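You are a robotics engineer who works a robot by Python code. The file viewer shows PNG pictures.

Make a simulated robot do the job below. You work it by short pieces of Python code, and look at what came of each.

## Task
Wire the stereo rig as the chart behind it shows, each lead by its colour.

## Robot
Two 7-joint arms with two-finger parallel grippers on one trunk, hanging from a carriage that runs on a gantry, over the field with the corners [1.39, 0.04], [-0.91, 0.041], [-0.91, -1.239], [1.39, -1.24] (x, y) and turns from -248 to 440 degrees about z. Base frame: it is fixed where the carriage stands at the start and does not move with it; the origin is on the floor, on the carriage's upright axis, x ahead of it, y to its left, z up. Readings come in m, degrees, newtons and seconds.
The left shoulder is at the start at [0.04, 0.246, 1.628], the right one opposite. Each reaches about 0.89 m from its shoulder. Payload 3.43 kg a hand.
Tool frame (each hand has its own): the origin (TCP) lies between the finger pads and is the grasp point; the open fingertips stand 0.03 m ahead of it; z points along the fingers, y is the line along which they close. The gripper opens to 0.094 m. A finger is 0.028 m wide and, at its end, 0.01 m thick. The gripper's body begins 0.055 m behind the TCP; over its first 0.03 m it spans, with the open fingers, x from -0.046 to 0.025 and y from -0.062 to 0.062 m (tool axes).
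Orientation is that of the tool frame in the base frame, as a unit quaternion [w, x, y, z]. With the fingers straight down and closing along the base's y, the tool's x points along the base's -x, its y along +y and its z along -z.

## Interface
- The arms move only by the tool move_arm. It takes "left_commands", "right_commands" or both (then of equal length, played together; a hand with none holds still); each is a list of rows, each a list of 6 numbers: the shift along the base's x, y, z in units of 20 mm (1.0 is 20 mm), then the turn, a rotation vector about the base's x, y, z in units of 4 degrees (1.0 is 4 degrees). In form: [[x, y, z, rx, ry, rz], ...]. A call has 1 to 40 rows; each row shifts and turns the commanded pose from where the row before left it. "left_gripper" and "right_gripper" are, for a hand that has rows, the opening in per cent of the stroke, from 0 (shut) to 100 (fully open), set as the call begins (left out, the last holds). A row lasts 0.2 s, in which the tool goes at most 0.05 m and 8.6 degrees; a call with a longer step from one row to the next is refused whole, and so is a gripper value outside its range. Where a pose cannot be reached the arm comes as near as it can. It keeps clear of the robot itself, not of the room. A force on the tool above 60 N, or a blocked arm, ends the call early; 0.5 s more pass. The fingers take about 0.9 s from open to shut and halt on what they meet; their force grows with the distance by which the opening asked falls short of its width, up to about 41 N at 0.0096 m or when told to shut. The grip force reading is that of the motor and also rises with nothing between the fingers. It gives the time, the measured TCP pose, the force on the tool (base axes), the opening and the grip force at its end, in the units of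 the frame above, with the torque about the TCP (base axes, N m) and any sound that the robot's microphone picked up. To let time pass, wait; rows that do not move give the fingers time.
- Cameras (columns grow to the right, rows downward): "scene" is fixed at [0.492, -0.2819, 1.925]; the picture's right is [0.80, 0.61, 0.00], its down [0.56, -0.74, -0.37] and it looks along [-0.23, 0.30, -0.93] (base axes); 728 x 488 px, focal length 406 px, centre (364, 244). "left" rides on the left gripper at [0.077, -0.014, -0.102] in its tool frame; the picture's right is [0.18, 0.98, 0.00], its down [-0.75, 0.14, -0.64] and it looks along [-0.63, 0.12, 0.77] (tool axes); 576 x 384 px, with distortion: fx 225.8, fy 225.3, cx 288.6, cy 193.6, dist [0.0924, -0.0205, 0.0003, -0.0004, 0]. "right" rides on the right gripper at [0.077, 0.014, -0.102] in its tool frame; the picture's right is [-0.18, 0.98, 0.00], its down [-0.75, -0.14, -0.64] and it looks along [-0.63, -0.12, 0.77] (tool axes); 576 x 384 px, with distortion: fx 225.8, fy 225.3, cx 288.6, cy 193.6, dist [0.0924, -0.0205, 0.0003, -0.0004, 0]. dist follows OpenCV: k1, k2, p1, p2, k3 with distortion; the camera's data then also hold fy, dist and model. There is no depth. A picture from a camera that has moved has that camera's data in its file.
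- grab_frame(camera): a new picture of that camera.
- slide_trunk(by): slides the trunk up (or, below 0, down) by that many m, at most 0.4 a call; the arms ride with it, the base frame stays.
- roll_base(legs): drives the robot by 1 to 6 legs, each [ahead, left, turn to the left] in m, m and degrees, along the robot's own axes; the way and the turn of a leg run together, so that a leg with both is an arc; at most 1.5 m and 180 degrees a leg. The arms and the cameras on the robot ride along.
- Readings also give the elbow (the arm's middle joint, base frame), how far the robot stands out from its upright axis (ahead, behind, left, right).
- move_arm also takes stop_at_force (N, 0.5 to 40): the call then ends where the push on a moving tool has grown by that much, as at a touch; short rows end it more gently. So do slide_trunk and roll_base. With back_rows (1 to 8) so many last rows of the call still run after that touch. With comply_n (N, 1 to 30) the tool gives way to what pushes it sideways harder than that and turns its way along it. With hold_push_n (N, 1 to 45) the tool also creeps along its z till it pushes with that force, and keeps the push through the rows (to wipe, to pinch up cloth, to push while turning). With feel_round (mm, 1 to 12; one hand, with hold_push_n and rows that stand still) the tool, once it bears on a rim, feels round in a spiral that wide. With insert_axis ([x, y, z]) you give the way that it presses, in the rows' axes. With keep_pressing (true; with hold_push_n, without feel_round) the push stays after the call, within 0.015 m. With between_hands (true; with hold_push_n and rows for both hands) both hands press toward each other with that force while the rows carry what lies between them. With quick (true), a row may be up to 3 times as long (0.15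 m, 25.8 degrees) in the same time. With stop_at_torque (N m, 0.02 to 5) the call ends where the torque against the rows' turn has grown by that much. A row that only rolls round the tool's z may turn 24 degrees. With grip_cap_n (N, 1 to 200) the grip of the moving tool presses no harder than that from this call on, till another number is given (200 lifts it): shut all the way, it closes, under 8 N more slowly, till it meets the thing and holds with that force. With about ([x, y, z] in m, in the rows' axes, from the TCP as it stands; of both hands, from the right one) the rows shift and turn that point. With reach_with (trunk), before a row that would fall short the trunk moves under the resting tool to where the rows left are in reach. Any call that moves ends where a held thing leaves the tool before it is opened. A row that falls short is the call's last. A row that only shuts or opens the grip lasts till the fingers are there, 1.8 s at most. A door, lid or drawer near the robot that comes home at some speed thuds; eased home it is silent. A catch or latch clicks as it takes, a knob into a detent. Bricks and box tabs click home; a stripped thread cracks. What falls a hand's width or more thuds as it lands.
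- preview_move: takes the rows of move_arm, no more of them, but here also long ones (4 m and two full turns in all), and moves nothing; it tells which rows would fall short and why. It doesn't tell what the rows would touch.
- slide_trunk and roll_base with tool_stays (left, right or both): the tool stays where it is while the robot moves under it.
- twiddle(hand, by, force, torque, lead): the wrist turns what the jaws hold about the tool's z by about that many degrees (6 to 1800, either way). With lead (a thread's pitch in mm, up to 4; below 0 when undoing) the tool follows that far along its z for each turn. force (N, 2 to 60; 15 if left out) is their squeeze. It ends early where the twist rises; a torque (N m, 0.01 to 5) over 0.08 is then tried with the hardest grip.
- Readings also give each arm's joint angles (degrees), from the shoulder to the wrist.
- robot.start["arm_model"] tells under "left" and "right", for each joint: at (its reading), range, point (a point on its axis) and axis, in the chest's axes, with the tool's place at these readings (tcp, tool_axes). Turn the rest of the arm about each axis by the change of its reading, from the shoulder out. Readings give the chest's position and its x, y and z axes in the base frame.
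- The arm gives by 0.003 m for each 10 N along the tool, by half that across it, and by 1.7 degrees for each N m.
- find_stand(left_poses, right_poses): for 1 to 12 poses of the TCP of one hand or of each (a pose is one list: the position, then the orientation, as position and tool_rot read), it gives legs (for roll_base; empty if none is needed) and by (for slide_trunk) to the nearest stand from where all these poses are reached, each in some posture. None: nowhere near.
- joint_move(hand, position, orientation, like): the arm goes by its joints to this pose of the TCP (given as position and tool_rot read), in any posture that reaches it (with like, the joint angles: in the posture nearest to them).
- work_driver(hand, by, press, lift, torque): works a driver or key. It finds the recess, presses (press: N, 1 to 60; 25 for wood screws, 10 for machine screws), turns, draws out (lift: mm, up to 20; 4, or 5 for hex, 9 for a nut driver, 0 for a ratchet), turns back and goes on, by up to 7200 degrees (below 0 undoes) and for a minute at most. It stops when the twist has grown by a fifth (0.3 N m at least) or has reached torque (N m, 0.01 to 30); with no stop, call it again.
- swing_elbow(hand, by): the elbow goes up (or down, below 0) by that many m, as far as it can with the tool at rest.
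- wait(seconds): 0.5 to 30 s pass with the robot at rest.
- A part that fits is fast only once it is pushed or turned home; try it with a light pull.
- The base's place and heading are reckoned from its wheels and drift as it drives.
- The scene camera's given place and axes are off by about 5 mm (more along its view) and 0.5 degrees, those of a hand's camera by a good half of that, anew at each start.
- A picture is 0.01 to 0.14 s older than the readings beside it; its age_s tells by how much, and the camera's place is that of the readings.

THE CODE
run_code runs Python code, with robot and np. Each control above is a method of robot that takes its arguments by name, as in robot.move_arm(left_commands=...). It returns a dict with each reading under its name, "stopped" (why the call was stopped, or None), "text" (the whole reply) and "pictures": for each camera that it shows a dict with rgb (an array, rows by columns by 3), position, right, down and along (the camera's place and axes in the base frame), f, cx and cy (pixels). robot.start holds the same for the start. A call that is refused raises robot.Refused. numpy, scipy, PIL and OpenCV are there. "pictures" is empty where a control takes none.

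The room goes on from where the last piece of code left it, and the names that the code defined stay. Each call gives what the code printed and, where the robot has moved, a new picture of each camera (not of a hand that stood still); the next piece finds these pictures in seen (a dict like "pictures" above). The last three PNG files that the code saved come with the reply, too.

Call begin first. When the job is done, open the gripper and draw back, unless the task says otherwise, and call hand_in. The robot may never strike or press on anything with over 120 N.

Request:
begin()

```text
The code runs in /workdir/runs/start0.
clock: 0.0
left_position: [0.5747, 0.1768, 1.1973]
left_tool_rot: [-0.001, 0.0, 1.0, 0.0]
left_wrist_force: [0.0, 0.8, 0.3]
left_wrist_torque: [-0.02, -0.01, 0.01]
left_finger_gap: 0.0937
left_grip_force: 0.0
left_joint angles: [26.3, -3.4, -6.4, 76.2, -1.0, -102.7, 8.2]
left_elbow: [0.2182, 0.2233, 1.3406]
right_position: [0.4891, -0.2933, 1.1509]
right_tool_rot: [0.0, 0.001, 1.0, 0.0]
right_wrist_force: [-0.4, -0.1, 0.6]
right_wrist_torque: [0.06, -0.05, -0.02]
right_finger_gap: 0.0938
right_grip_force: 0.0
right_joint angles: [10.1, 1.3, 5.4, 91.4, 1.7, -101.5, -7.2]
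right_elbow: [0.1306, -0.2586, 1.2977]
trunk travel left (down, up): [-0.781, 0.0]
robot x, y, heading: [0.0006, -0.0002, -0.0]
stands out: [0.62, 0.094, 0.307, 0.356]
chest position: [0.0014, 0.0004, 1.6274]
chest axes: [[1.0, 0.0, 0.0], [0.0, 1.0, 0.0], [0.0, 0.0, 1.0]]
at 0 s; pictures: scene, right, left
```

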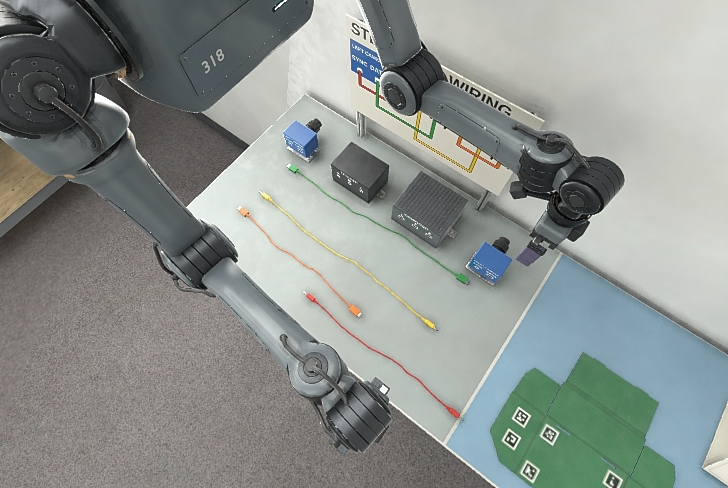

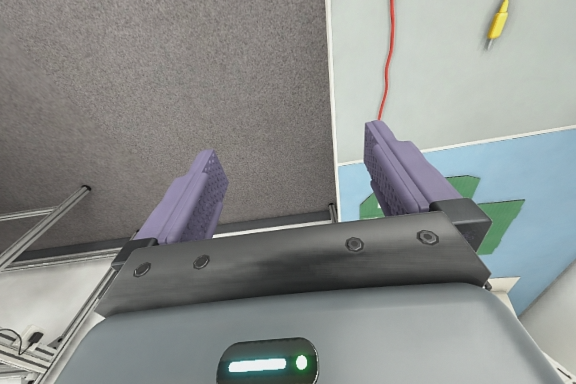

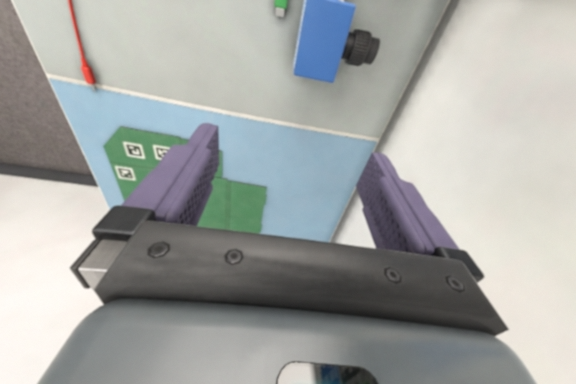

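```python
import numpy as np, cv2
from PIL import Image
s=robot.start
for k,v in s.items():
    if k not in('pictures','text'): print(k, v)
for c,p in s['pictures'].items():
    print(c,{k:(v if k!='rgb' else v.shape) for k,v in p.items()})
im=s['pictures']['scene']['rgb']
Image.fromarray(im[0:320,230:580]).resize((1400,1280),Image.LANCZOS).save('a.png')
```

```text
stopped None
clock 0.0
left_position [0.5747, 0.1768, 1.1973]
left_tool_rot [-0.001, 0.0, 1.0, 0.0]
left_wrist_force [0.0, 0.8, 0.3]
left_wrist_torque [-0.02, -0.01, 0.01]
left_finger_gap 0.0937
left_grip_force 0.0
left_joint angles [26.3, -3.4, -6.4, 76.2, -1.0, -102.7, 8.2]
left_elbow [0.2182, 0.2233, 1.3406]
right_position [0.4891, -0.2933, 1.1509]
right_tool_rot [0.0, 0.001, 1.0, 0.0]
right_wrist_force [-0.4, -0.1, 0.6]
right_wrist_torque [0.06, -0.05, -0.02]
right_finger_gap 0.0938
right_grip_force 0.0
right_joint angles [10.1, 1.3, 5.4, 91.4, 1.7, -101.5, -7.2]
right_elbow [0.1306, -0.2586, 1.2977]
trunk travel left (down, up) [-0.781, 0.0]
robot x, y, heading [0.0006, -0.0002, -0.0]
stands out [0.62, 0.094, 0.307, 0.356]
chest position [0.0014, 0.0004, 1.6274]
chest axes [[1.0, 0.0, 0.0], [0.0, 1.0, 0.0], [0.0, 0.0, 1.0]]
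arm_model {'left': {'at': [26.34, -3.42, -6.38, 76.17, -1.01, -102.72, 8.22], 'range': [[-66.0, 170.0], [-23.0, 147.0], [-147.0, 147.0], [2.0, 144.0], [-84.0, 84.0], [-115.0, 115.0], [-172.0, 172.0]], 'point': [[0.04, 0.1732, 0.0], [0.04, 0.2462, 0.0], [0.085, 0.2401, -0.0909], [0.2178, 0.2225, -0.2891], [0.4986, 0.187, -0.2573], [0.574, 0.1761, -0.2401], [0.574, 0.1761, -0.2951]], 'axis': [[0.0, -1.0, 0.0], [0.8962, 0.0, 0.4437], [-0.4429, 0.0597, 0.8946], [-0.1259, -0.992, 0.0039], [-0.2179, 0.0314, 0.9755], [-0.143, -0.9897, 0.0], [0.0001, 0.0, 1.0]], 'slides': [False, False, False, False, False, False, False], 'tcp': [0.574, 0.1761, -0.4301], 'tool_axes': [[-1.0, 0.0, 0.0001], [0.0, 1.0, 0.0], [-0.0001, 0.0, -1.0]]}, 'right': {'at': [10.08, 1.31, 5.4, 91.37, 1.72, -101.53, -7.23], 'range': [[-66.0, 170.0], [-23.0, 147.0], [-147.0, 147.0], [2.0, 144.0], [-84.0, 84.0], [-115.0, 115.0], [-172.0, 172.0]], 'point': [[0.04, -0.1732, 0.0], [0.04, -0.2462, 0.0], [0.0578, -0.2485, -0.1], [0.1299, -0.2569, -0.3279], [0.4122, -0.2841, -0.302], [0.4882, -0.2938, -0.2864], [0.4882, -0.2938, -0.3414]], 'axis': [[0.0, -1.0, 0.0], [-0.9846, 0.0, -0.175], [0.175, -0.0229, -0.9843], [-0.0966, -0.9953, 0.006], [0.1984, -0.0252, -0.9798], [-0.1259, -0.992, 0.0], [0.0001, 0.0, -1.0]], 'slides': [False, False, False, False, False, False, False], 'tcp': [0.4882, -0.2938, -0.4764], 'tool_axes': [[-1.0, 0.0, -0.0001], [0.0, 1.0, 0.0], [0.0001, 0.0, -1.0]]}}
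scene {'position': array([ 0.492 , -0.2819,  1.925 ]), 'right': array([0.7955, 0.606 , 0.    ]), 'down': array([ 0.5624, -0.7383, -0.3722]), 'along': array([-0.2256,  0.2961, -0.9281]), 'f': 405.7, 'cx': 364.0, 'cy': 244.0, 'age_s': 0.049, 'rgb': (488, 728, 3)}
right {'position': array([ 0.4103, -0.2794,  1.2525]), 'right': array([0.1841, 0.9829, 0.    ]), 'down': array([ 0.7536, -0.1411,  0.6422]), 'along': array([ 0.6312, -0.1182, -0.7666]), 'f': 225.8, 'cx': 288.6, 'cy': 193.6, 'fy': 225.3, 'dist': array([ 0.0924, -0.0205,  0.0003, -0.0004,  0.    ]), 'model': 'radial', 'age_s': 0.036, 'rgb': (384, 576, 3)}
left {'position': array([0.4977, 0.1621, 1.2995]), 'right': array([-1.854e-01,  9.827e-01,  7.000e-04]), 'down': array([0.7533, 0.1416, 0.6423]), 'along': array([ 0.631 ,  0.1196, -0.7665]), 'f': 225.8, 'cx': 288.6, 'cy': 193.6, 'fy': 225.3, 'dist': array([ 0.0924, -0.0205,  0.0003, -0.0004,  0.    ]), 'model': 'radial', 'age_s': 0.02, 'rgb': (384, 576, 3)}
at 0 s; pictures: a.png
```

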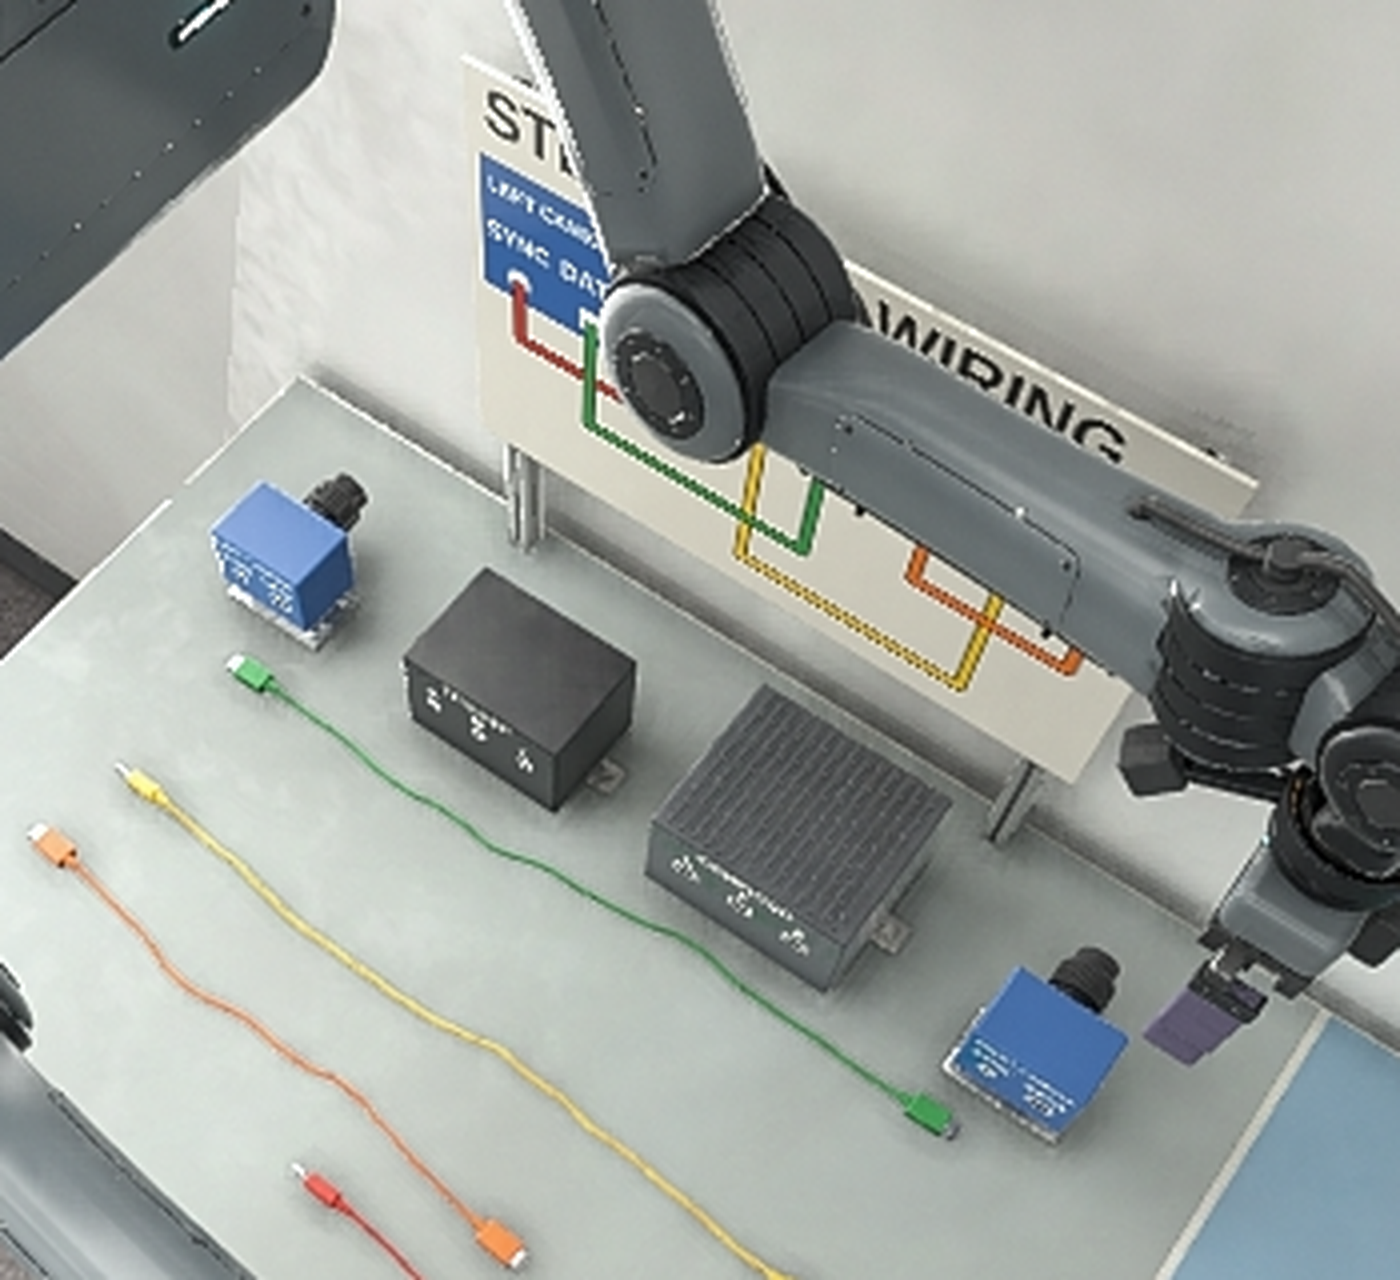

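```python
from scipy.spatial.transform import Rotation as Rot
np.set_printoptions(precision=4,suppress=True,linewidth=150)
def ray(p,u,v):
    if 'dist' in p:
        K=np.array([[p['f'],0,p['cx']],[0,p['fy'],p['cy']],[0,0,1]])
        x,y=cv2.undistortPointsIter(np.array([[[u,v]]],float),K,np.array(p['dist']),None,None,(3,100,1e-9))[0,0]
    else:
        x=(u-p['cx'])/p['f'];y=(v-p['cy'])/p['f']
    d=x*np.array(p['right'])+y*np.array(p['down'])+np.array(p['along'])
    return np.array(p['position']),d/np.linalg.norm(d)
def proj(p,X):
    X=np.atleast_2d(X)-p['position']
    c=np.stack([X@p['right'],X@p['down'],X@p['along']],1)
    x=c[:,0]/c[:,2];y=c[:,1]/c[:,2]
    if 'dist' in p:
        k1,k2,p1,p2,k3=p['dist'];r2=x*x+y*y
        f=1+k1*r2+k2*r2*r2+k3*r2**3
        x,y=x*f+2*p1*x*y+p2*(r2+2*x*x),y*f+p1*(r2+2*y*y)+2*p2*x*y
    return np.stack([x*p['f']+p['cx'],y*p.get('fy',p['f'])+p['cy']],1)
def onz(p,u,v,z):
    o,d=ray(p,u,v);return o+d*(z-o[2])/d[2]
def tri(obs):
    A=np.zeros((3,3));b=np.zeros(3);rs=[]
    for p,u,v in obs:
        o,d=ray(p,u,v);M=np.eye(3)-np.outer(d,d);A+=M;b+=M@o;rs.append((o,M))
    X=np.linalg.solve(A,b)
    return X,[round(float(np.linalg.norm(M@(X-o))),4) for o,M in rs]
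P=s['pictures']
print(tri([(P['scene'],454,412),(P['left'],88,74)]))
print(tri([(P['scene'],430,324),(P['right'],497,25)]))
print(tri([(P['scene'],462,278),(P['left'],281,3)]))
print(tri([(P['scene'],444,444),(P['left'],48,76),(P['right'],336,165)]))
print(tri([(P['scene'],561,251),(P['left'],378,140)]))
```

```text
(array([ 0.6724, -0.1582,  0.8455]), [0.003, 0.003])
(array([ 0.5027, -0.0131,  0.8547]), [0.0056, 0.0056])
(array([0.5082, 0.1527, 0.8297]), [0.0006, 0.0006])
(array([ 0.6928, -0.2301,  0.8374]), [0.0034, 0.0023, 0.0024])
(array([0.694 , 0.4014, 0.8252]), [0.0032, 0.0032])
at 0 s; pictures: none, as the robot has not moved
```

```python
S=P['scene']
for n,(u,v) in dict(greenL=(292,168),greenR=(462,278),yelL=(265,196),yelR=(430,324),orL=(243,211),orR=(355,310),redL=(310,297),redR=(454,412),
  camLbase=(230+315/4,645/4),trigFR=(230+555/4,810/4),compFR=(230+828/4,990/4),camRb=(230+1055/4,1140/4),camRbl=(230+948/4,1068/4),post1=(230+525/4,548/4),post2=(230+1000/4,840/4),tblBL=(305,95),tblBR=(561,251),tblFR=(444,444)).items():
    print(n,onz(S,u,v,0.835))
import inspect
print([m for m in dir(robot) if not m.startswith('_')])
```

```text
greenL [-0.1075  0.1332  0.835 ]
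greenR [0.5076 0.1506 0.835 ]
yelL [-0.1075  0.0085  0.835 ]
yelR [ 0.508  -0.0108  0.835 ]
orL [-0.1255 -0.0689  0.835 ]
orR [ 0.3247 -0.1027  0.835 ]
redL [ 0.2041 -0.1491  0.835 ]
redR [ 0.6771 -0.1562  0.835 ]
camLbase [-0.0818  0.1839  0.835 ]
trigFR [0.1567 0.1819 0.835 ]
compFR [0.4012 0.1848 0.835 ]
camRb [0.5887 0.1868 0.835 ]
camRbl [0.5015 0.1867 0.835 ]
post1 [-0.0062  0.3573  0.835 ]
post2 [0.437  0.3637 0.835 ]
tblBL [-0.2625  0.378   0.835 ]
tblBR [0.6907 0.3918 0.835 ]
tblFR [ 0.6965 -0.2313  0.835 ]
['Refused', 'start']
at 0 s; pictures: none, as the robot has not moved
```

```python
r=robot.roll_base(legs=[[0.2,-0.45,0],[0,0,90]])
print(r['text'])
```

```text
clock: 6.5
left_position: [0.0294, 0.1314, 1.1975]
left_tool_rot: [0.0, -0.703, 0.711, 0.0]
left_wrist_force: [0.1, -0.8, -0.1]
left_wrist_torque: [-0.02, -0.02, 0.0]
left_finger_gap: 0.0937
left_grip_force: 0.1
left_joint angles: [26.3, -3.4, -6.3, 76.2, -1.0, -102.7, 8.2]
left_elbow: [-0.0216, -0.2251, 1.3378]
right_position: [0.4992, 0.0403, 1.1514]
right_tool_rot: [0.0, -0.703, 0.711, 0.0]
right_wrist_force: [-0.2, 0.4, 0.2]
right_wrist_torque: [0.02, -0.03, -0.02]
right_finger_gap: 0.0938
right_grip_force: 0.0
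right_joint angles: [10.1, 1.4, 5.3, 91.3, 1.7, -101.6, -7.2]
right_elbow: [0.4558, -0.3202, 1.3002]
trunk travel left (down, up): [-0.781, 0.0]
robot x, y, heading: [0.1981, -0.4432, 89.1]
stands out: [0.62, 0.094, 0.307, 0.355]
chest position: [0.1985, -0.4442, 1.628]
chest axes: [[0.0121, 0.9999, 0.0], [-0.9999, 0.0121, 0.0003], [0.0003, 0.0, 1.0]]
at 7 s; pictures: scene, right, left
```

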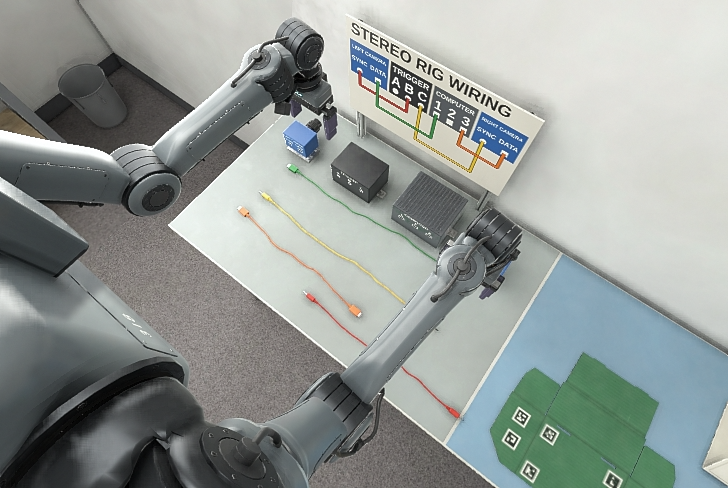

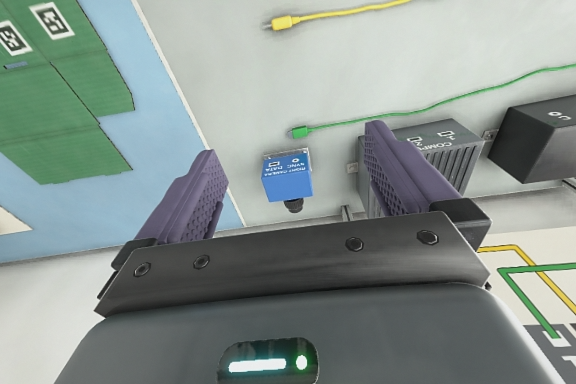

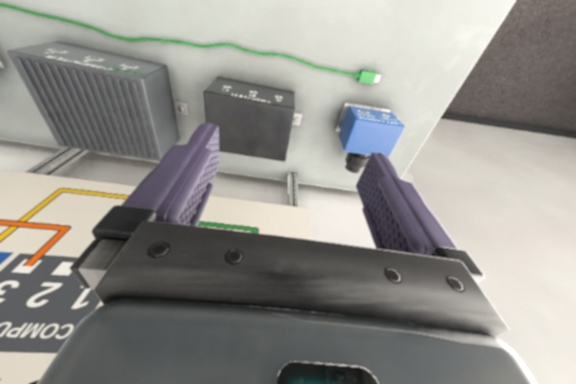

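```python
S=seen['scene']
ims=[robot.grab_frame(camera='scene')['pictures']['scene']['rgb'].astype(float) for i in range(4)]
im=np.mean(ims,0).astype(np.uint8)
src=np.float32([[346,14],[545,120],[499,195],[350,106]])
dst=np.float32([[0,0],[1400,0],[1400,700],[0,700]])
H=cv2.getPerspectiveTransform(src,dst)
Image.fromarray(cv2.warpPerspective(im,H,(1400,700),flags=cv2.INTER_CUBIC)).save('a.png')
Image.fromarray(seen['right']['rgb'][::-1,::-1]).resize((1440,960),Image.LANCZOS).save('b.png')
```

```text
at 7 s; pictures: a.png, b.png
```

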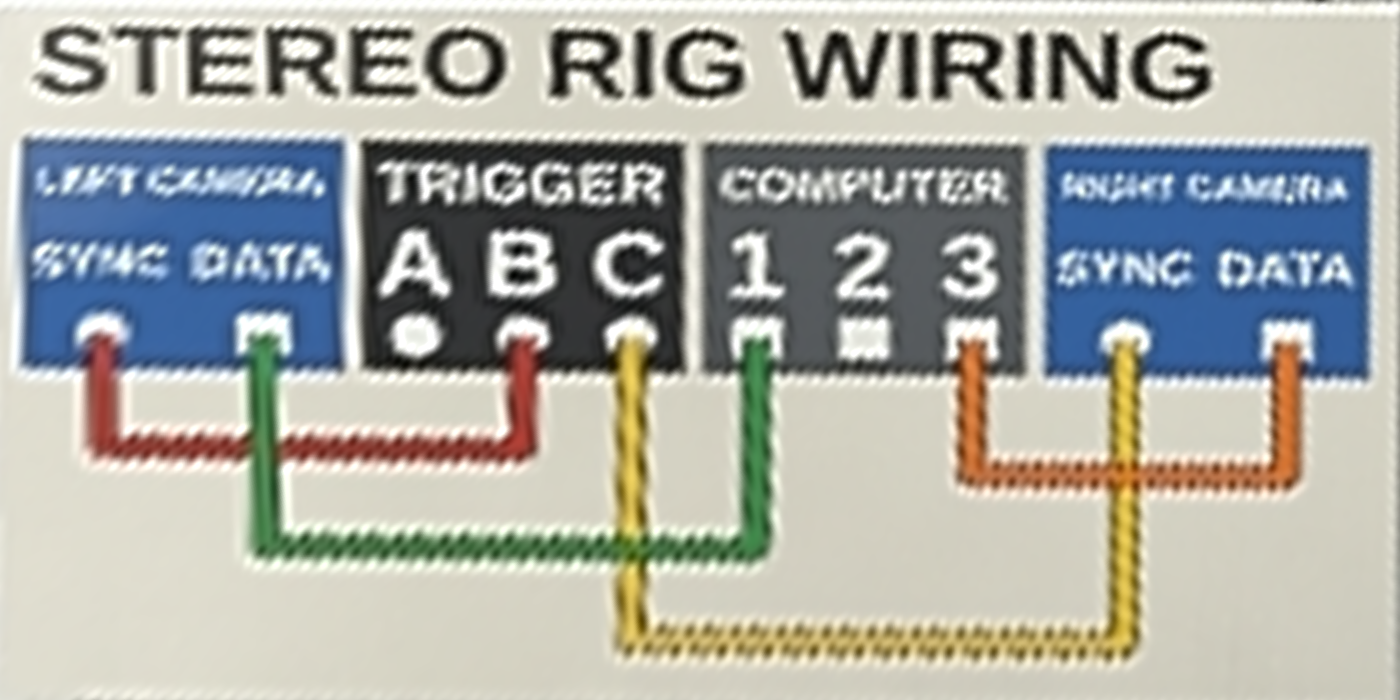

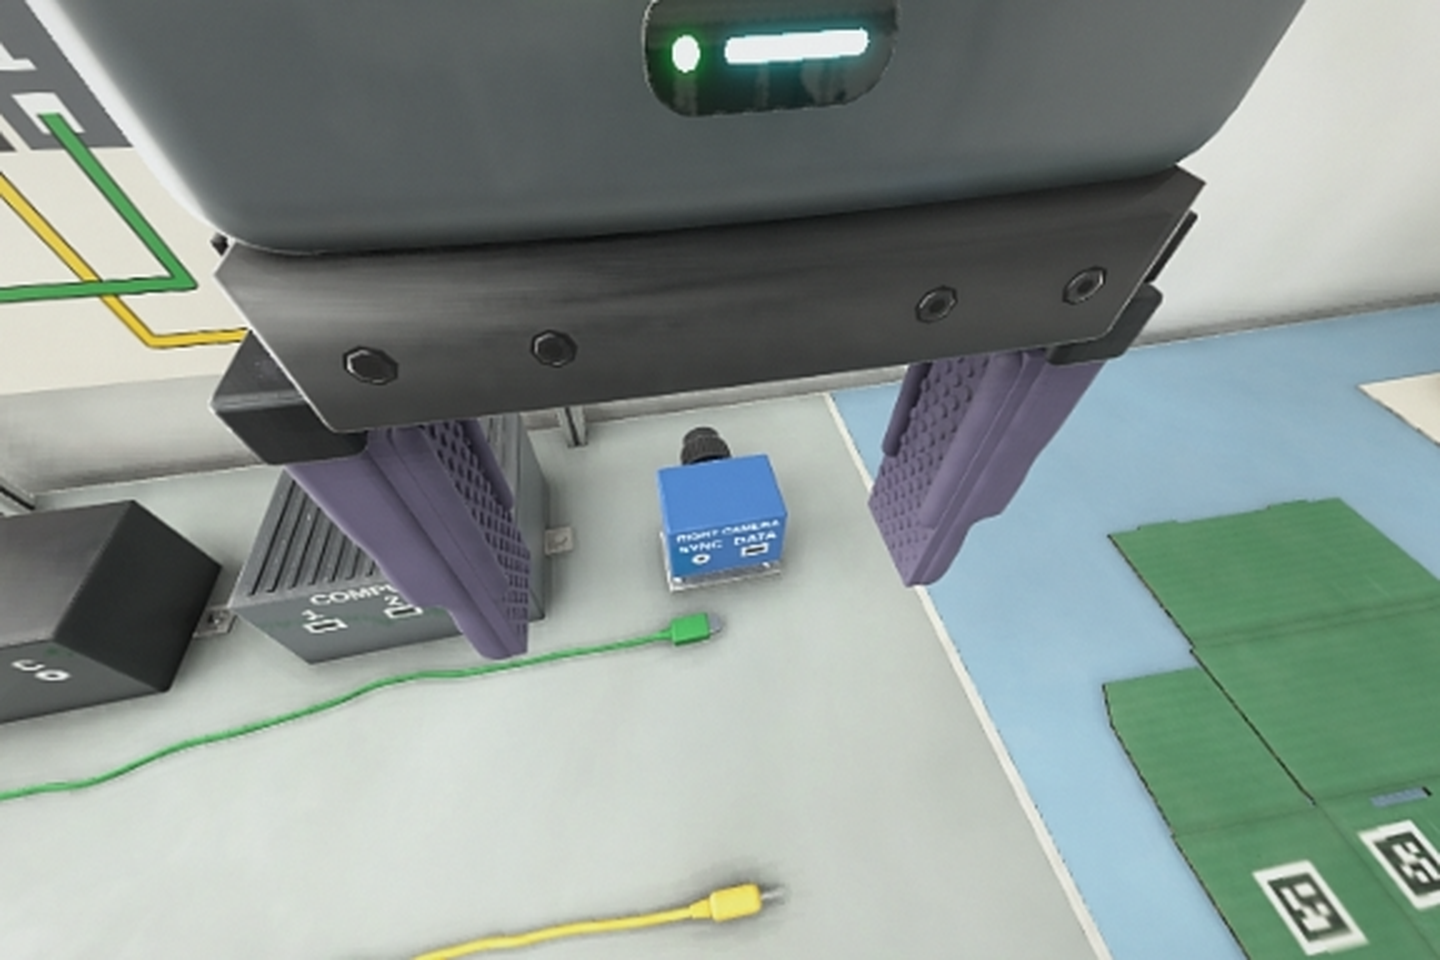

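```python
ST={}
def upd(r):
    ST.update({k:v for k,v in r.items() if k!='pictures'}); return r
upd(r)
def q2R(q): return Rot.from_quat([q[1],q[2],q[3],q[0]]).as_matrix()
def R2q(R):
    q=Rot.from_matrix(R).as_quat(); return [q[3],q[0],q[1],q[2]]
def pose(h='right'): return np.array(ST[h+'_position']),q2R(ST[h+'_tool_rot'])
def Rdown(yaw,tilt=0,roll=0):
    # tool -x heads along yaw; tilt>0: fingers lean forward (toward heading)
    R0=np.array([[-1,0,0],[0,1,0],[0,0,-1.]])
    return Rot.from_euler('z',yaw,degrees=True).as_matrix()@Rot.from_euler('x',roll,degrees=True).as_matrix()@Rot.from_euler('y',-tilt,degrees=True).as_matrix()@R0
def mkrows(dp,rv,step=0.025,ang=6,nmin=1):
    n=int(max(nmin,np.ceil(np.linalg.norm(dp)/step),np.ceil(np.linalg.norm(rv)/ang)))
    return [[float(x) for x in list(np.array(dp)/n/0.02)+list(np.array(rv)/n/4)]]*n
def brief(h='right'):
    p,R=pose(h)
    print(h,'p',p,'yaw %.1f'%np.degrees(np.arctan2(-R[1,0],-R[0,0])),'z',R[:,2],'F',ST[h+'_wrist_force'],'T',ST[h+'_wrist_torque'],'gap',ST[h+'_finger_gap'],'gf',ST[h+'_grip_force'],'stop',ST['stopped'],'J',ST[h+'_joint angles'], [ (k,v) for k,v in ST.items() if 'sound' in k])
def mv(rows,h='right',grip=None,**kw):
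    out=None
    for i in range(0,len(rows),40):
        a={h+'_commands':rows[i:i+40]}
        if grip is not None: a[h+'_gripper']=grip
        for k in [k for k in ST if 'sound' in k]: ST.pop(k)
        out=upd(robot.move_arm(**a,**kw))
        if out['stopped']: print('STOPPED',out['stopped']); break
    return out
def goto(p=None,R=None,h='right',grip=None,step=0.025,ang=6,**kw):
    p0,R0=pose(h)
    dp=np.zeros(3) if p is None else np.array(p)-p0
    rv=np.zeros(3) if R is None else Rot.from_matrix(R@R0.T).as_rotvec(degrees=True)
    return mv(mkrows(dp,rv,step,ang),h,grip,**kw)
def rel(dp,h='right',grip=None,step=0.025,**kw):
    return mv(mkrows(dp,np.zeros(3),step),h,grip,**kw)
goto([-0.05,-0.05,1.25],h='left'); brief('left')
goto([0.5,-0.06,1.22],Rdown(90)); brief()
r=upd(robot.roll_base(legs=[[0.11,0,0]]))
r=upd(robot.slide_trunk(by=-0.15)); print(r['text'])
```

```text
left p [0.0073 0.0805 1.2123] yaw 89.4 z [ 0.      0.0028 -1.    ] F [-0.5, -0.1, -0.5] T [-0.03, 0.0, 0.0] gap 0.0937 gf 0.0 stop None J [20.6, -11.2, 12.6, 87.7, -43.6, -111.5, 33.4] []
right p [0.4986 0.0363 1.154 ] yaw 89.4 z [ 0.  0. -1.] F [-0.4, 0.3, -0.3] T [0.02, -0.02, -0.03] gap 0.0938 gf 0.0 stop None J [9.5, 1.3, 5.4, 92.4, 1.7, -102.0, -7.3] []
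clock: 12.7
left_position: [0.0069, 0.191, 1.0637]
left_tool_rot: [0.0, -0.703, 0.711, 0.0]
left_wrist_force: [0.3, -0.1, -0.3]
left_wrist_torque: [0.01, -0.01, -0.03]
left_finger_gap: 0.0937
left_grip_force: 0.0
left_joint angles: [20.6, -11.0, 12.4, 87.5, -43.4, -111.4, 33.3]
left_elbow: [0.0153, -0.1449, 1.1764]
right_position: [0.4998, 0.1451, 1.0044]
right_tool_rot: [0.0, -0.703, 0.711, 0.0]
right_wrist_force: [0.2, 0.0, -0.7]
right_wrist_torque: [-0.02, 0.02, 0.02]
right_finger_gap: 0.0938
right_grip_force: 0.1
right_joint angles: [9.4, 1.3, 5.3, 92.3, 2.1, -101.8, -7.5]
right_elbow: [0.4574, -0.2134, 1.1535]
trunk travel left (down, up): [-0.631, 0.15]
robot x, y, heading: [0.2006, -0.3363, 89.4]
stands out: [0.577, 0.094, 0.313, 0.356]
chest position: [0.2002, -0.3352, 1.4796]
chest axes: [[0.0121, 0.9999, 0.0], [-0.9999, 0.0121, 0.0001], [0.0001, 0.0, 1.0]]
at 13 s; pictures: scene, right, left
```

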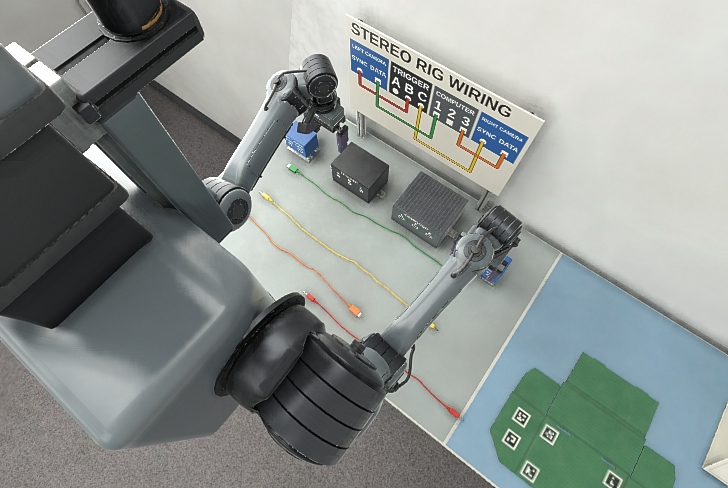

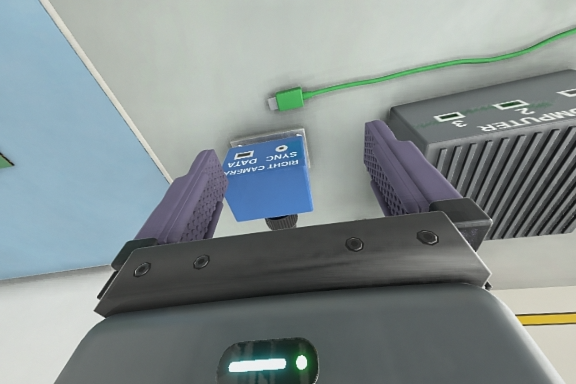

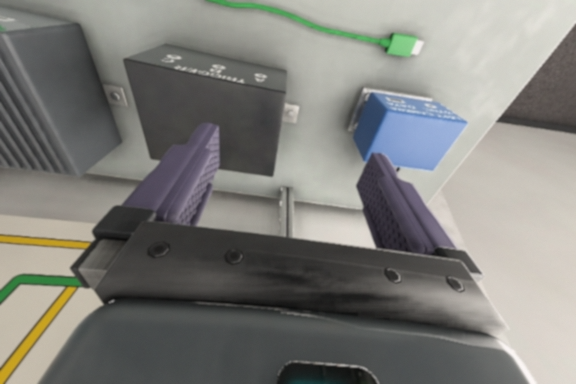

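```python
for d in ([0,-0.1,0.07],[0,-0.06,-0.05],[0,-0.2,-0.1]):
    print(d, robot.preview_move(right_commands=mkrows(np.array(d),np.zeros(3)))['text'])
print(robot.preview_move(left_commands=mkrows(np.array([-0.2,-0.15,0]),np.zeros(3)))['text'])
```

```text
[0, -0.1, 0.07] right hand would fall short: row 1, 2, 3, 4, 5 (row 1: the arm would meet the robot's body; short by 0.023 m and 0.0 degrees; another posture of the arm reaches the last pose; with reach_with the robot looks for a place from which the rows are in reach)
[0, -0.06, -0.05] every row is in reach
[0, -0.2, -0.1] every row is in reach
left hand would fall short: row 1, 2, 3, 4, 5, 6, 7, 8, 9, 10 (row 1: the arm would meet the robot's body; short by 0.023 m and 0.0 degrees; another posture of the arm reaches the last pose; with reach_with the robot looks for a place from which the rows are in reach)
at 13 s; pictures: scene
```

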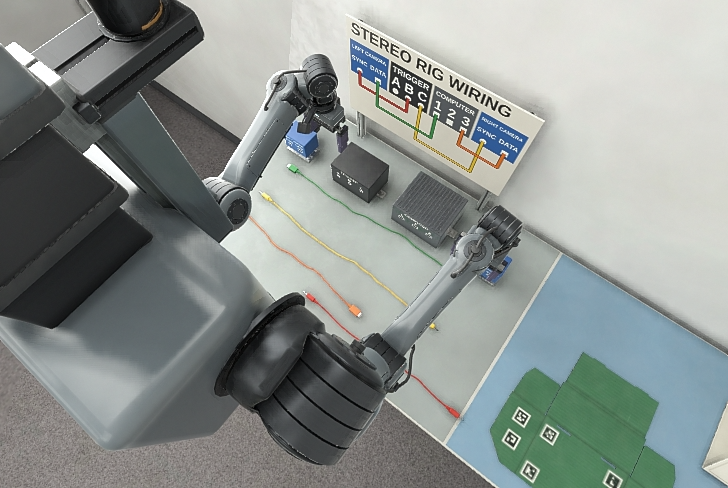

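```python
class Short(Exception): pass
def goto(p=None,R=None,h='right',grip=None,step=0.025,ang=6,check=True,**kw):
    p0,R0=pose(h)
    dp=np.zeros(3) if p is None else np.array(p)-p0
    rv=np.zeros(3) if R is None else Rot.from_matrix(R@R0.T).as_rotvec(degrees=True)
    rows=mkrows(dp,rv,step,ang)
    if check and len(rows)<=40:
        t=robot.preview_move(**{h+'_commands':rows})['text']
        if 'every row is in reach' not in t: raise Short(t)
    o=mv(rows,h,grip,**kw)
    p1,R1=pose(h)
    e=np.linalg.norm(p1-p0-dp)
    if e>0.004 and not kw.get('stop_at_force'): print('WARN pos err',e,o['text'][:300]); raise Short('err')
    return o
def snap(h='right',n=3):
    fs=[robot.grab_frame(camera=h)['pictures'][h] for i in range(n)]
    p=dict(fs[-1]); p['rgb']=np.mean([f['rgb'].astype(np.float32) for f in fs],0).round().astype(np.uint8)
    if h!='scene': p['tp'],p['tR']=pose(h)
    return p
def show(p,name='a.png',box=None,sc=2.5,flip=False,marks=None,grid=False):
    im=p['rgb']
    if box is None: box=(0,0,im.shape[1],im.shape[0])
    x0,y0,x1,y1=[int(b) for b in box]; x0=max(x0,0);y0=max(y0,0)
    c=im[y0:y1,x0:x1]
    c=cv2.resize(c,None,fx=sc,fy=sc,interpolation=cv2.INTER_CUBIC)
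    if marks is not None:
        for u,v in marks:
            cv2.circle(c,(int(round((u-x0+.5)*sc-.5)),int(round((v-y0+.5)*sc-.5))),2,(255,0,255),-1)
    if grid:
        for u in range((x0//10+1)*10,x1,10):
            X=int((u-x0+.5)*sc); cv2.line(c,(X,0),(X,8),(255,0,0),1); cv2.putText(c,str(u),(X-12,20),0,0.4,(255,0,0),1)
        for v in range((y0//10+1)*10,y1,10):
            Y=int((v-y0+.5)*sc); cv2.line(c,(0,Y),(8,Y),(255,0,0),1); cv2.putText(c,str(v),(10,Y+4),0,0.4,(255,0,0),1)
    if flip: c=c[::-1,::-1]
    if name: Image.fromarray(np.ascontiguousarray(c)).save(name)
    return c
goto(None,Rdown(90,25),h='left'); brief('left')
goto([-0.25,0.0,1.06],Rdown(120,25),h='left'); brief('left')
goto([0.54,0.11,0.93],Rdown(90)); brief()
V=[snap()]
show(V[0],flip=True)
```

```text
left p [0.0067 0.1909 1.0633] yaw 90.0 z [ 0.0058  0.4224 -0.9064] F [1.1, 0.4, 1.0] T [-0.02, 0.02, -0.01] gap 0.0937 gf 0.0 stop None J [7.8, 5.4, -3.3, 103.1, -42.9, -84.0, 48.2] []
left p [-0.2479 -0.0017  1.0592] yaw 120.0 z [-0.2113  0.361  -0.9083] F [-0.1, 0.1, 0.6] T [0.01, 0.0, 0.0] gap 0.0937 gf 0.1 stop None J [-12.4, -13.3, 33.6, 126.6, 16.7, -84.0, -22.7] []
right p [0.5396 0.1115 0.9304] yaw 89.8 z [-0.0014 -0.0014 -1.    ] F [-0.6, -0.2, 0.7] T [-0.02, 0.0, 0.01] gap 0.0938 gf 0.0 stop None J [4.6, 0.9, 12.0, 86.8, 0.1, -91.6, -12.7] []
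at 20 s; pictures: scene, right, left, a.png
```

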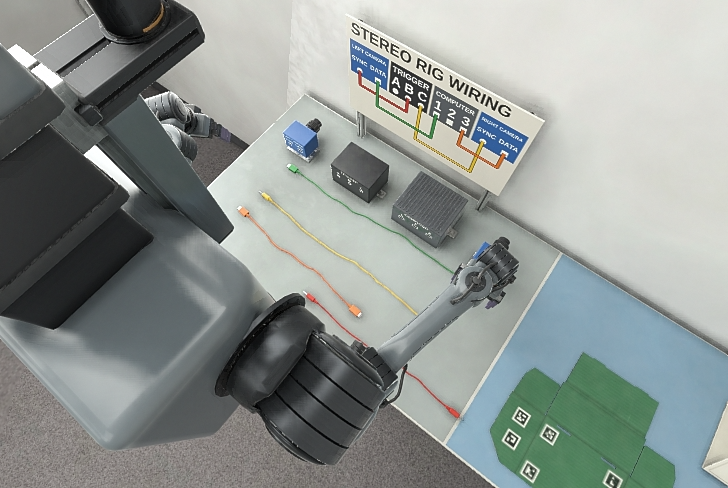

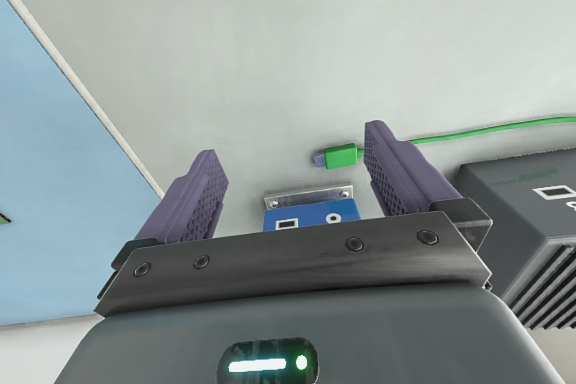

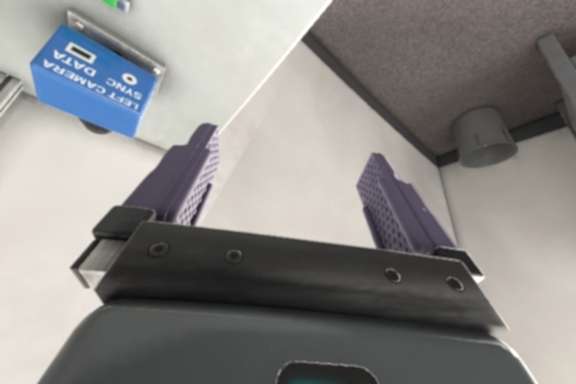

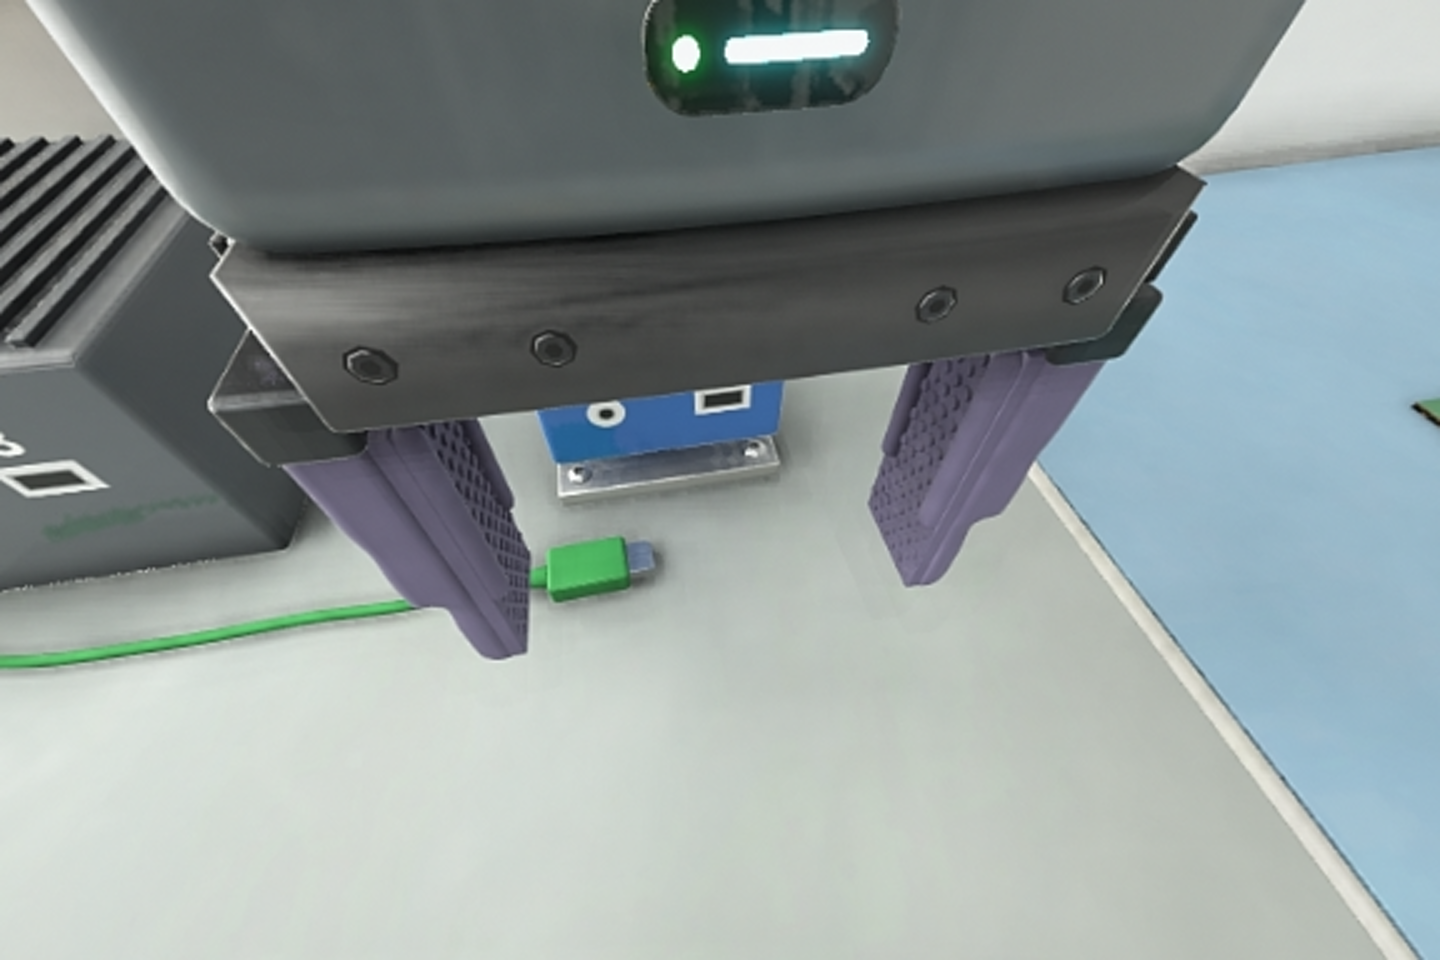

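```python
def aim(X,yaw,tilt,dist,roll=0):
    R=Rdown(yaw,tilt,roll)
    # place X along the camera ray through the TCP, dist beyond TCP
    c=np.array([0.077,0.014,-0.102]); d=np.array([0,0,0.012])-c; d/=np.linalg.norm(d)
    return np.array(X)-R@(np.array([0,0,0.012])+d*dist),R
X0=tri([(V[0],288,224),(P['scene'],230+1040/4,1107/4)]);print(X0)
Xc=np.array([0.545,0.195,0.875])
for yaw,tilt,dist in [(90,0,0.09),(90,30,0.06),(120,20,0.08),(60,20,0.08),(90,15,0.13)]:
    p,R=aim(Xc,yaw,tilt,dist); print(p)
    goto(p,R); V.append(snap()); brief()
Image.fromarray(np.vstack([np.hstack([show(V[i],None,(190,110,390,250),3.5) for i in (j,j+1)]) for j in (0,2,4)])).save('a.png')
```

```text
(array([0.5581, 0.1719, 0.9039]), [0.0053, 0.0053])
[0.5359 0.1449 0.9612]
right p [0.5357 0.1436 0.9613] yaw 90.1 z [ 0.0014  0.0014 -1.    ] F [-0.7, 0.6, 0.5] T [-0.05, 0.01, -0.03] gap 0.0938 gf 0.1 stop None J [9.7, 1.9, 10.4, 85.3, 0.4, -95.2, -11.8] []
[0.5389 0.1353 0.9115]
right p [0.5399 0.1345 0.9094] yaw 90.3 z [-0.0028  0.4988 -0.8667] F [0.0, 0.1, 0.2] T [-0.01, 0.01, 0.0] gap 0.0938 gf 0.2 stop None J [-2.8, -10.5, 25.9, 91.2, -11.2, -57.0, -18.7] []
[0.5722 0.1316 0.933 ]
right p [0.5734 0.1314 0.9359] yaw 119.9 z [-0.1739  0.3008 -0.9377] F [0.8, 1.1, 0.2] T [0.02, -0.01, 0.02] gap 0.0938 gf 0.0 stop None J [9.2, -6.7, 41.2, 84.9, -42.5, -78.0, -29.3] []
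[0.5037 0.1397 0.933 ]
right p [0.5018 0.139  0.9308] yaw 59.5 z [ 0.1711  0.2886 -0.942 ] F [-0.4, 0.2, -0.3] T [-0.02, 0.02, 0.02] gap 0.0938 gf 0.0 stop None J [-0.6, 4.7, -6.5, 90.9, 24.3, -72.4, 12.7] []
[0.5318 0.0942 0.9714]
right p [0.5316 0.0945 0.9708] yaw 90.0 z [ 0.0014  0.2621 -0.965 ] F [-0.2, -0.9, -0.2] T [-0.03, 0.02, 0.03] gap 0.0938 gf 0.0 stop None J [-5.3, -6.3, 18.0, 104.4, -6.1, -82.9, -13.8] []
at 27 s; pictures: scene, right, a.png
```

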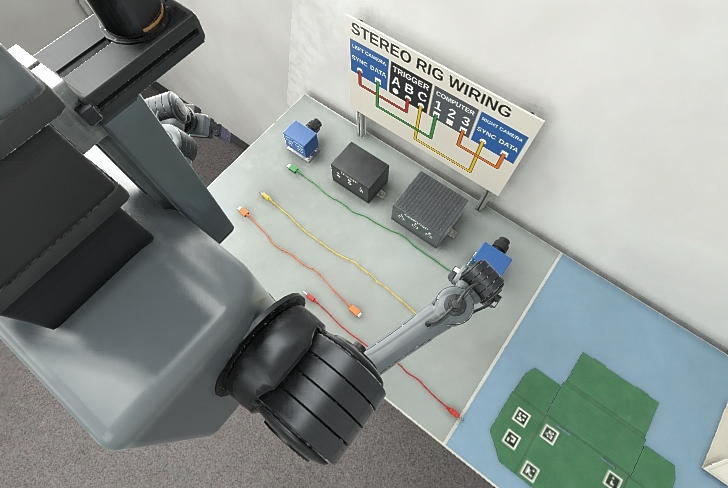

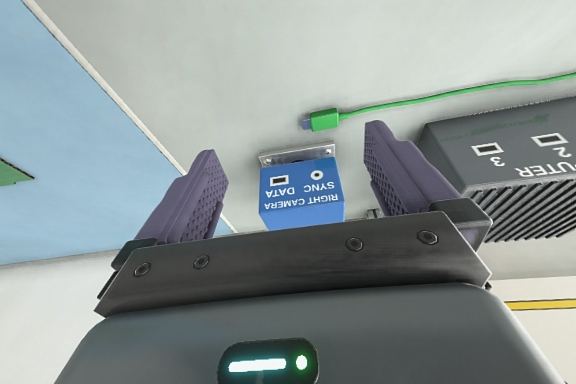

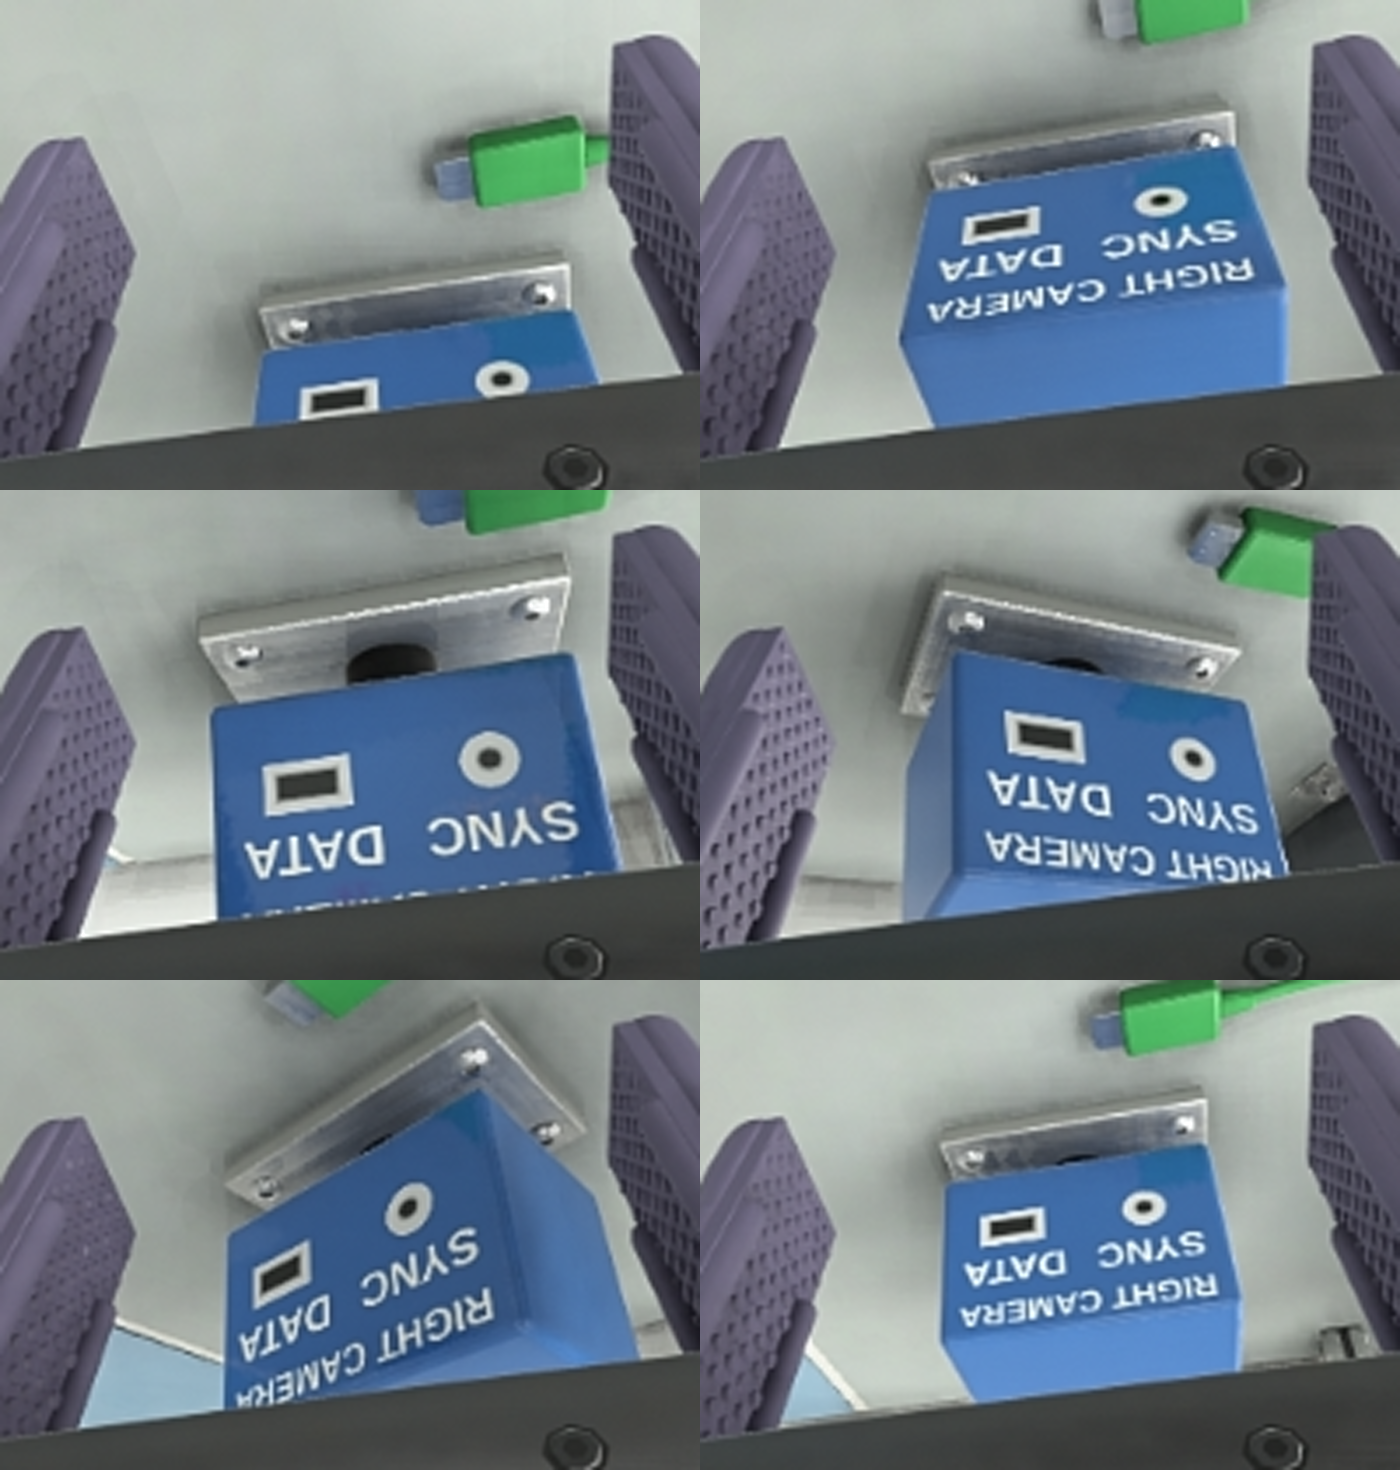

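```python
from scipy import ndimage as ndi
def sock(p,u,v,rad=16,dbg=False):
    # centre of dark hole inside a white frame near (u,v)
    sc=6
    x0=int(round(u))-rad;y0=int(round(v))-rad
    x0=max(x0,0);y0=max(y0,0)
    c=p['rgb'][y0:y0+2*rad+1,x0:x0+2*rad+1].astype(np.float32)
    g=cv2.resize(c[...,0],None,fx=sc,fy=sc,interpolation=cv2.INTER_CUBIC)
    hi=np.percentile(g,97); lo=np.percentile(g,3)
    best=None
    for fr in (0.55,0.45,0.65,0.35):
        th=lo+(hi-lo)*fr
        w=g>th; holes=ndi.binary_fill_holes(w)&~w
        L,n=ndi.label(holes)
        for i in range(1,n+1):
            m=L==i
            if m.sum()<3*sc*sc or g[m].min()>lo+0.25*(hi-lo): continue
            cy,cx=ndi.center_of_mass(m)
            uu=(cx+.5)/sc-.5+x0;vv=(cy+.5)/sc-.5+y0
            d=np.hypot(uu-u,vv-v)
            if best is None or d<best[0]: best=(d,uu,vv,m.sum()/sc/sc)
        if best is not None and best[0]<6: break
    return None if best is None else best[1:3]
g={'RD':[(338,401),(1002,224),(308,785),(1045,737),(281,1274),(1013,1227)],'RS':[(502,379),(1161,200),(489,758),(1192,758),(408,1209),(1144,1207)]}
OB={}
for k in g:
    OB[k]=[]
    for i,(x,y) in enumerate(g[k]):
        u=190+(x%700)/3.5;v=110+(y%490)/3.5
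        c=sock(V[i],u,v); print(k,i,round(u,1),round(v,1),c)
        if c: OB[k].append((V[i],)+c)
    print(tri(OB[k]))
for p in V:
    print(p['tR'].T@(p['position']-p['tp']), p['tR'].T@p['along'], p['tR'].T@p['right'])
```

```text
RD 0 286.6 224.6 (np.float64(286.22854729729727), np.float64(223.83231981981982))
RD 1 276.3 174.0 (np.float64(275.4866125150421), np.float64(173.684265944645))
RD 2 278.0 194.3 (np.float64(277.2645216600182), np.float64(193.7225313177969))
RD 3 288.6 180.6 (np.float64(288.28938356164383), np.float64(180.0103215372907))
RD 4 270.3 194.0 (np.float64(269.69561473237945), np.float64(193.66732909379968))
RD 5 279.4 180.6 (np.float64(278.7335636017151), np.float64(179.91944576782595))
(array([0.5546, 0.1781, 0.8985]), [0.001, 0.0004, 0.0011, 0.0008, 0.0012, 0.0004])
RS 0 333.4 218.3 (np.float64(332.911051212938), np.float64(217.8670260557053))
RS 1 321.7 167.1 (np.float64(321.148753894081), np.float64(166.71697819314642))
RS 2 329.7 186.6 (np.float64(329.4497538966366), np.float64(186.28841946951053))
RS 3 330.6 186.6 (np.float64(330.53586666666666), np.float64(186.21293333333332))
RS 4 306.6 175.4 (np.float64(306.08683800623055), np.float64(174.8010124610592))
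RS 5 316.9 174.9 (np.float64(316.4119718309859), np.float64(174.36535881958417))
(array([0.5144, 0.1781, 0.8986]), [0.0007, 0.0004, 0.0011, 0.0008, 0.001, 0.0003])
[ 0.0779  0.0134 -0.1029] [-0.6325 -0.1184  0.7654] [-0.185   0.9827 -0.001 ]
[ 0.0761  0.0134 -0.1011] [-0.6302 -0.1167  0.7677] [-0.1834  0.983  -0.001 ]
[ 0.0761  0.0138 -0.1028] [-0.632  -0.1204  0.7656] [-0.1847  0.9828  0.002 ]
[ 0.0766  0.0146 -0.0998] [-0.6298 -0.1174  0.7677] [-0.184   0.9829 -0.0007]
[ 0.0764  0.0154 -0.101 ] [-0.6324 -0.1182  0.7655] [-0.1857  0.9826 -0.0017]
[ 0.0772  0.0137 -0.1017] [-0.6311 -0.1168  0.767 ] [-0.1825  0.9832 -0.0004]
at 27 s; pictures: none, as the robot has not moved
```

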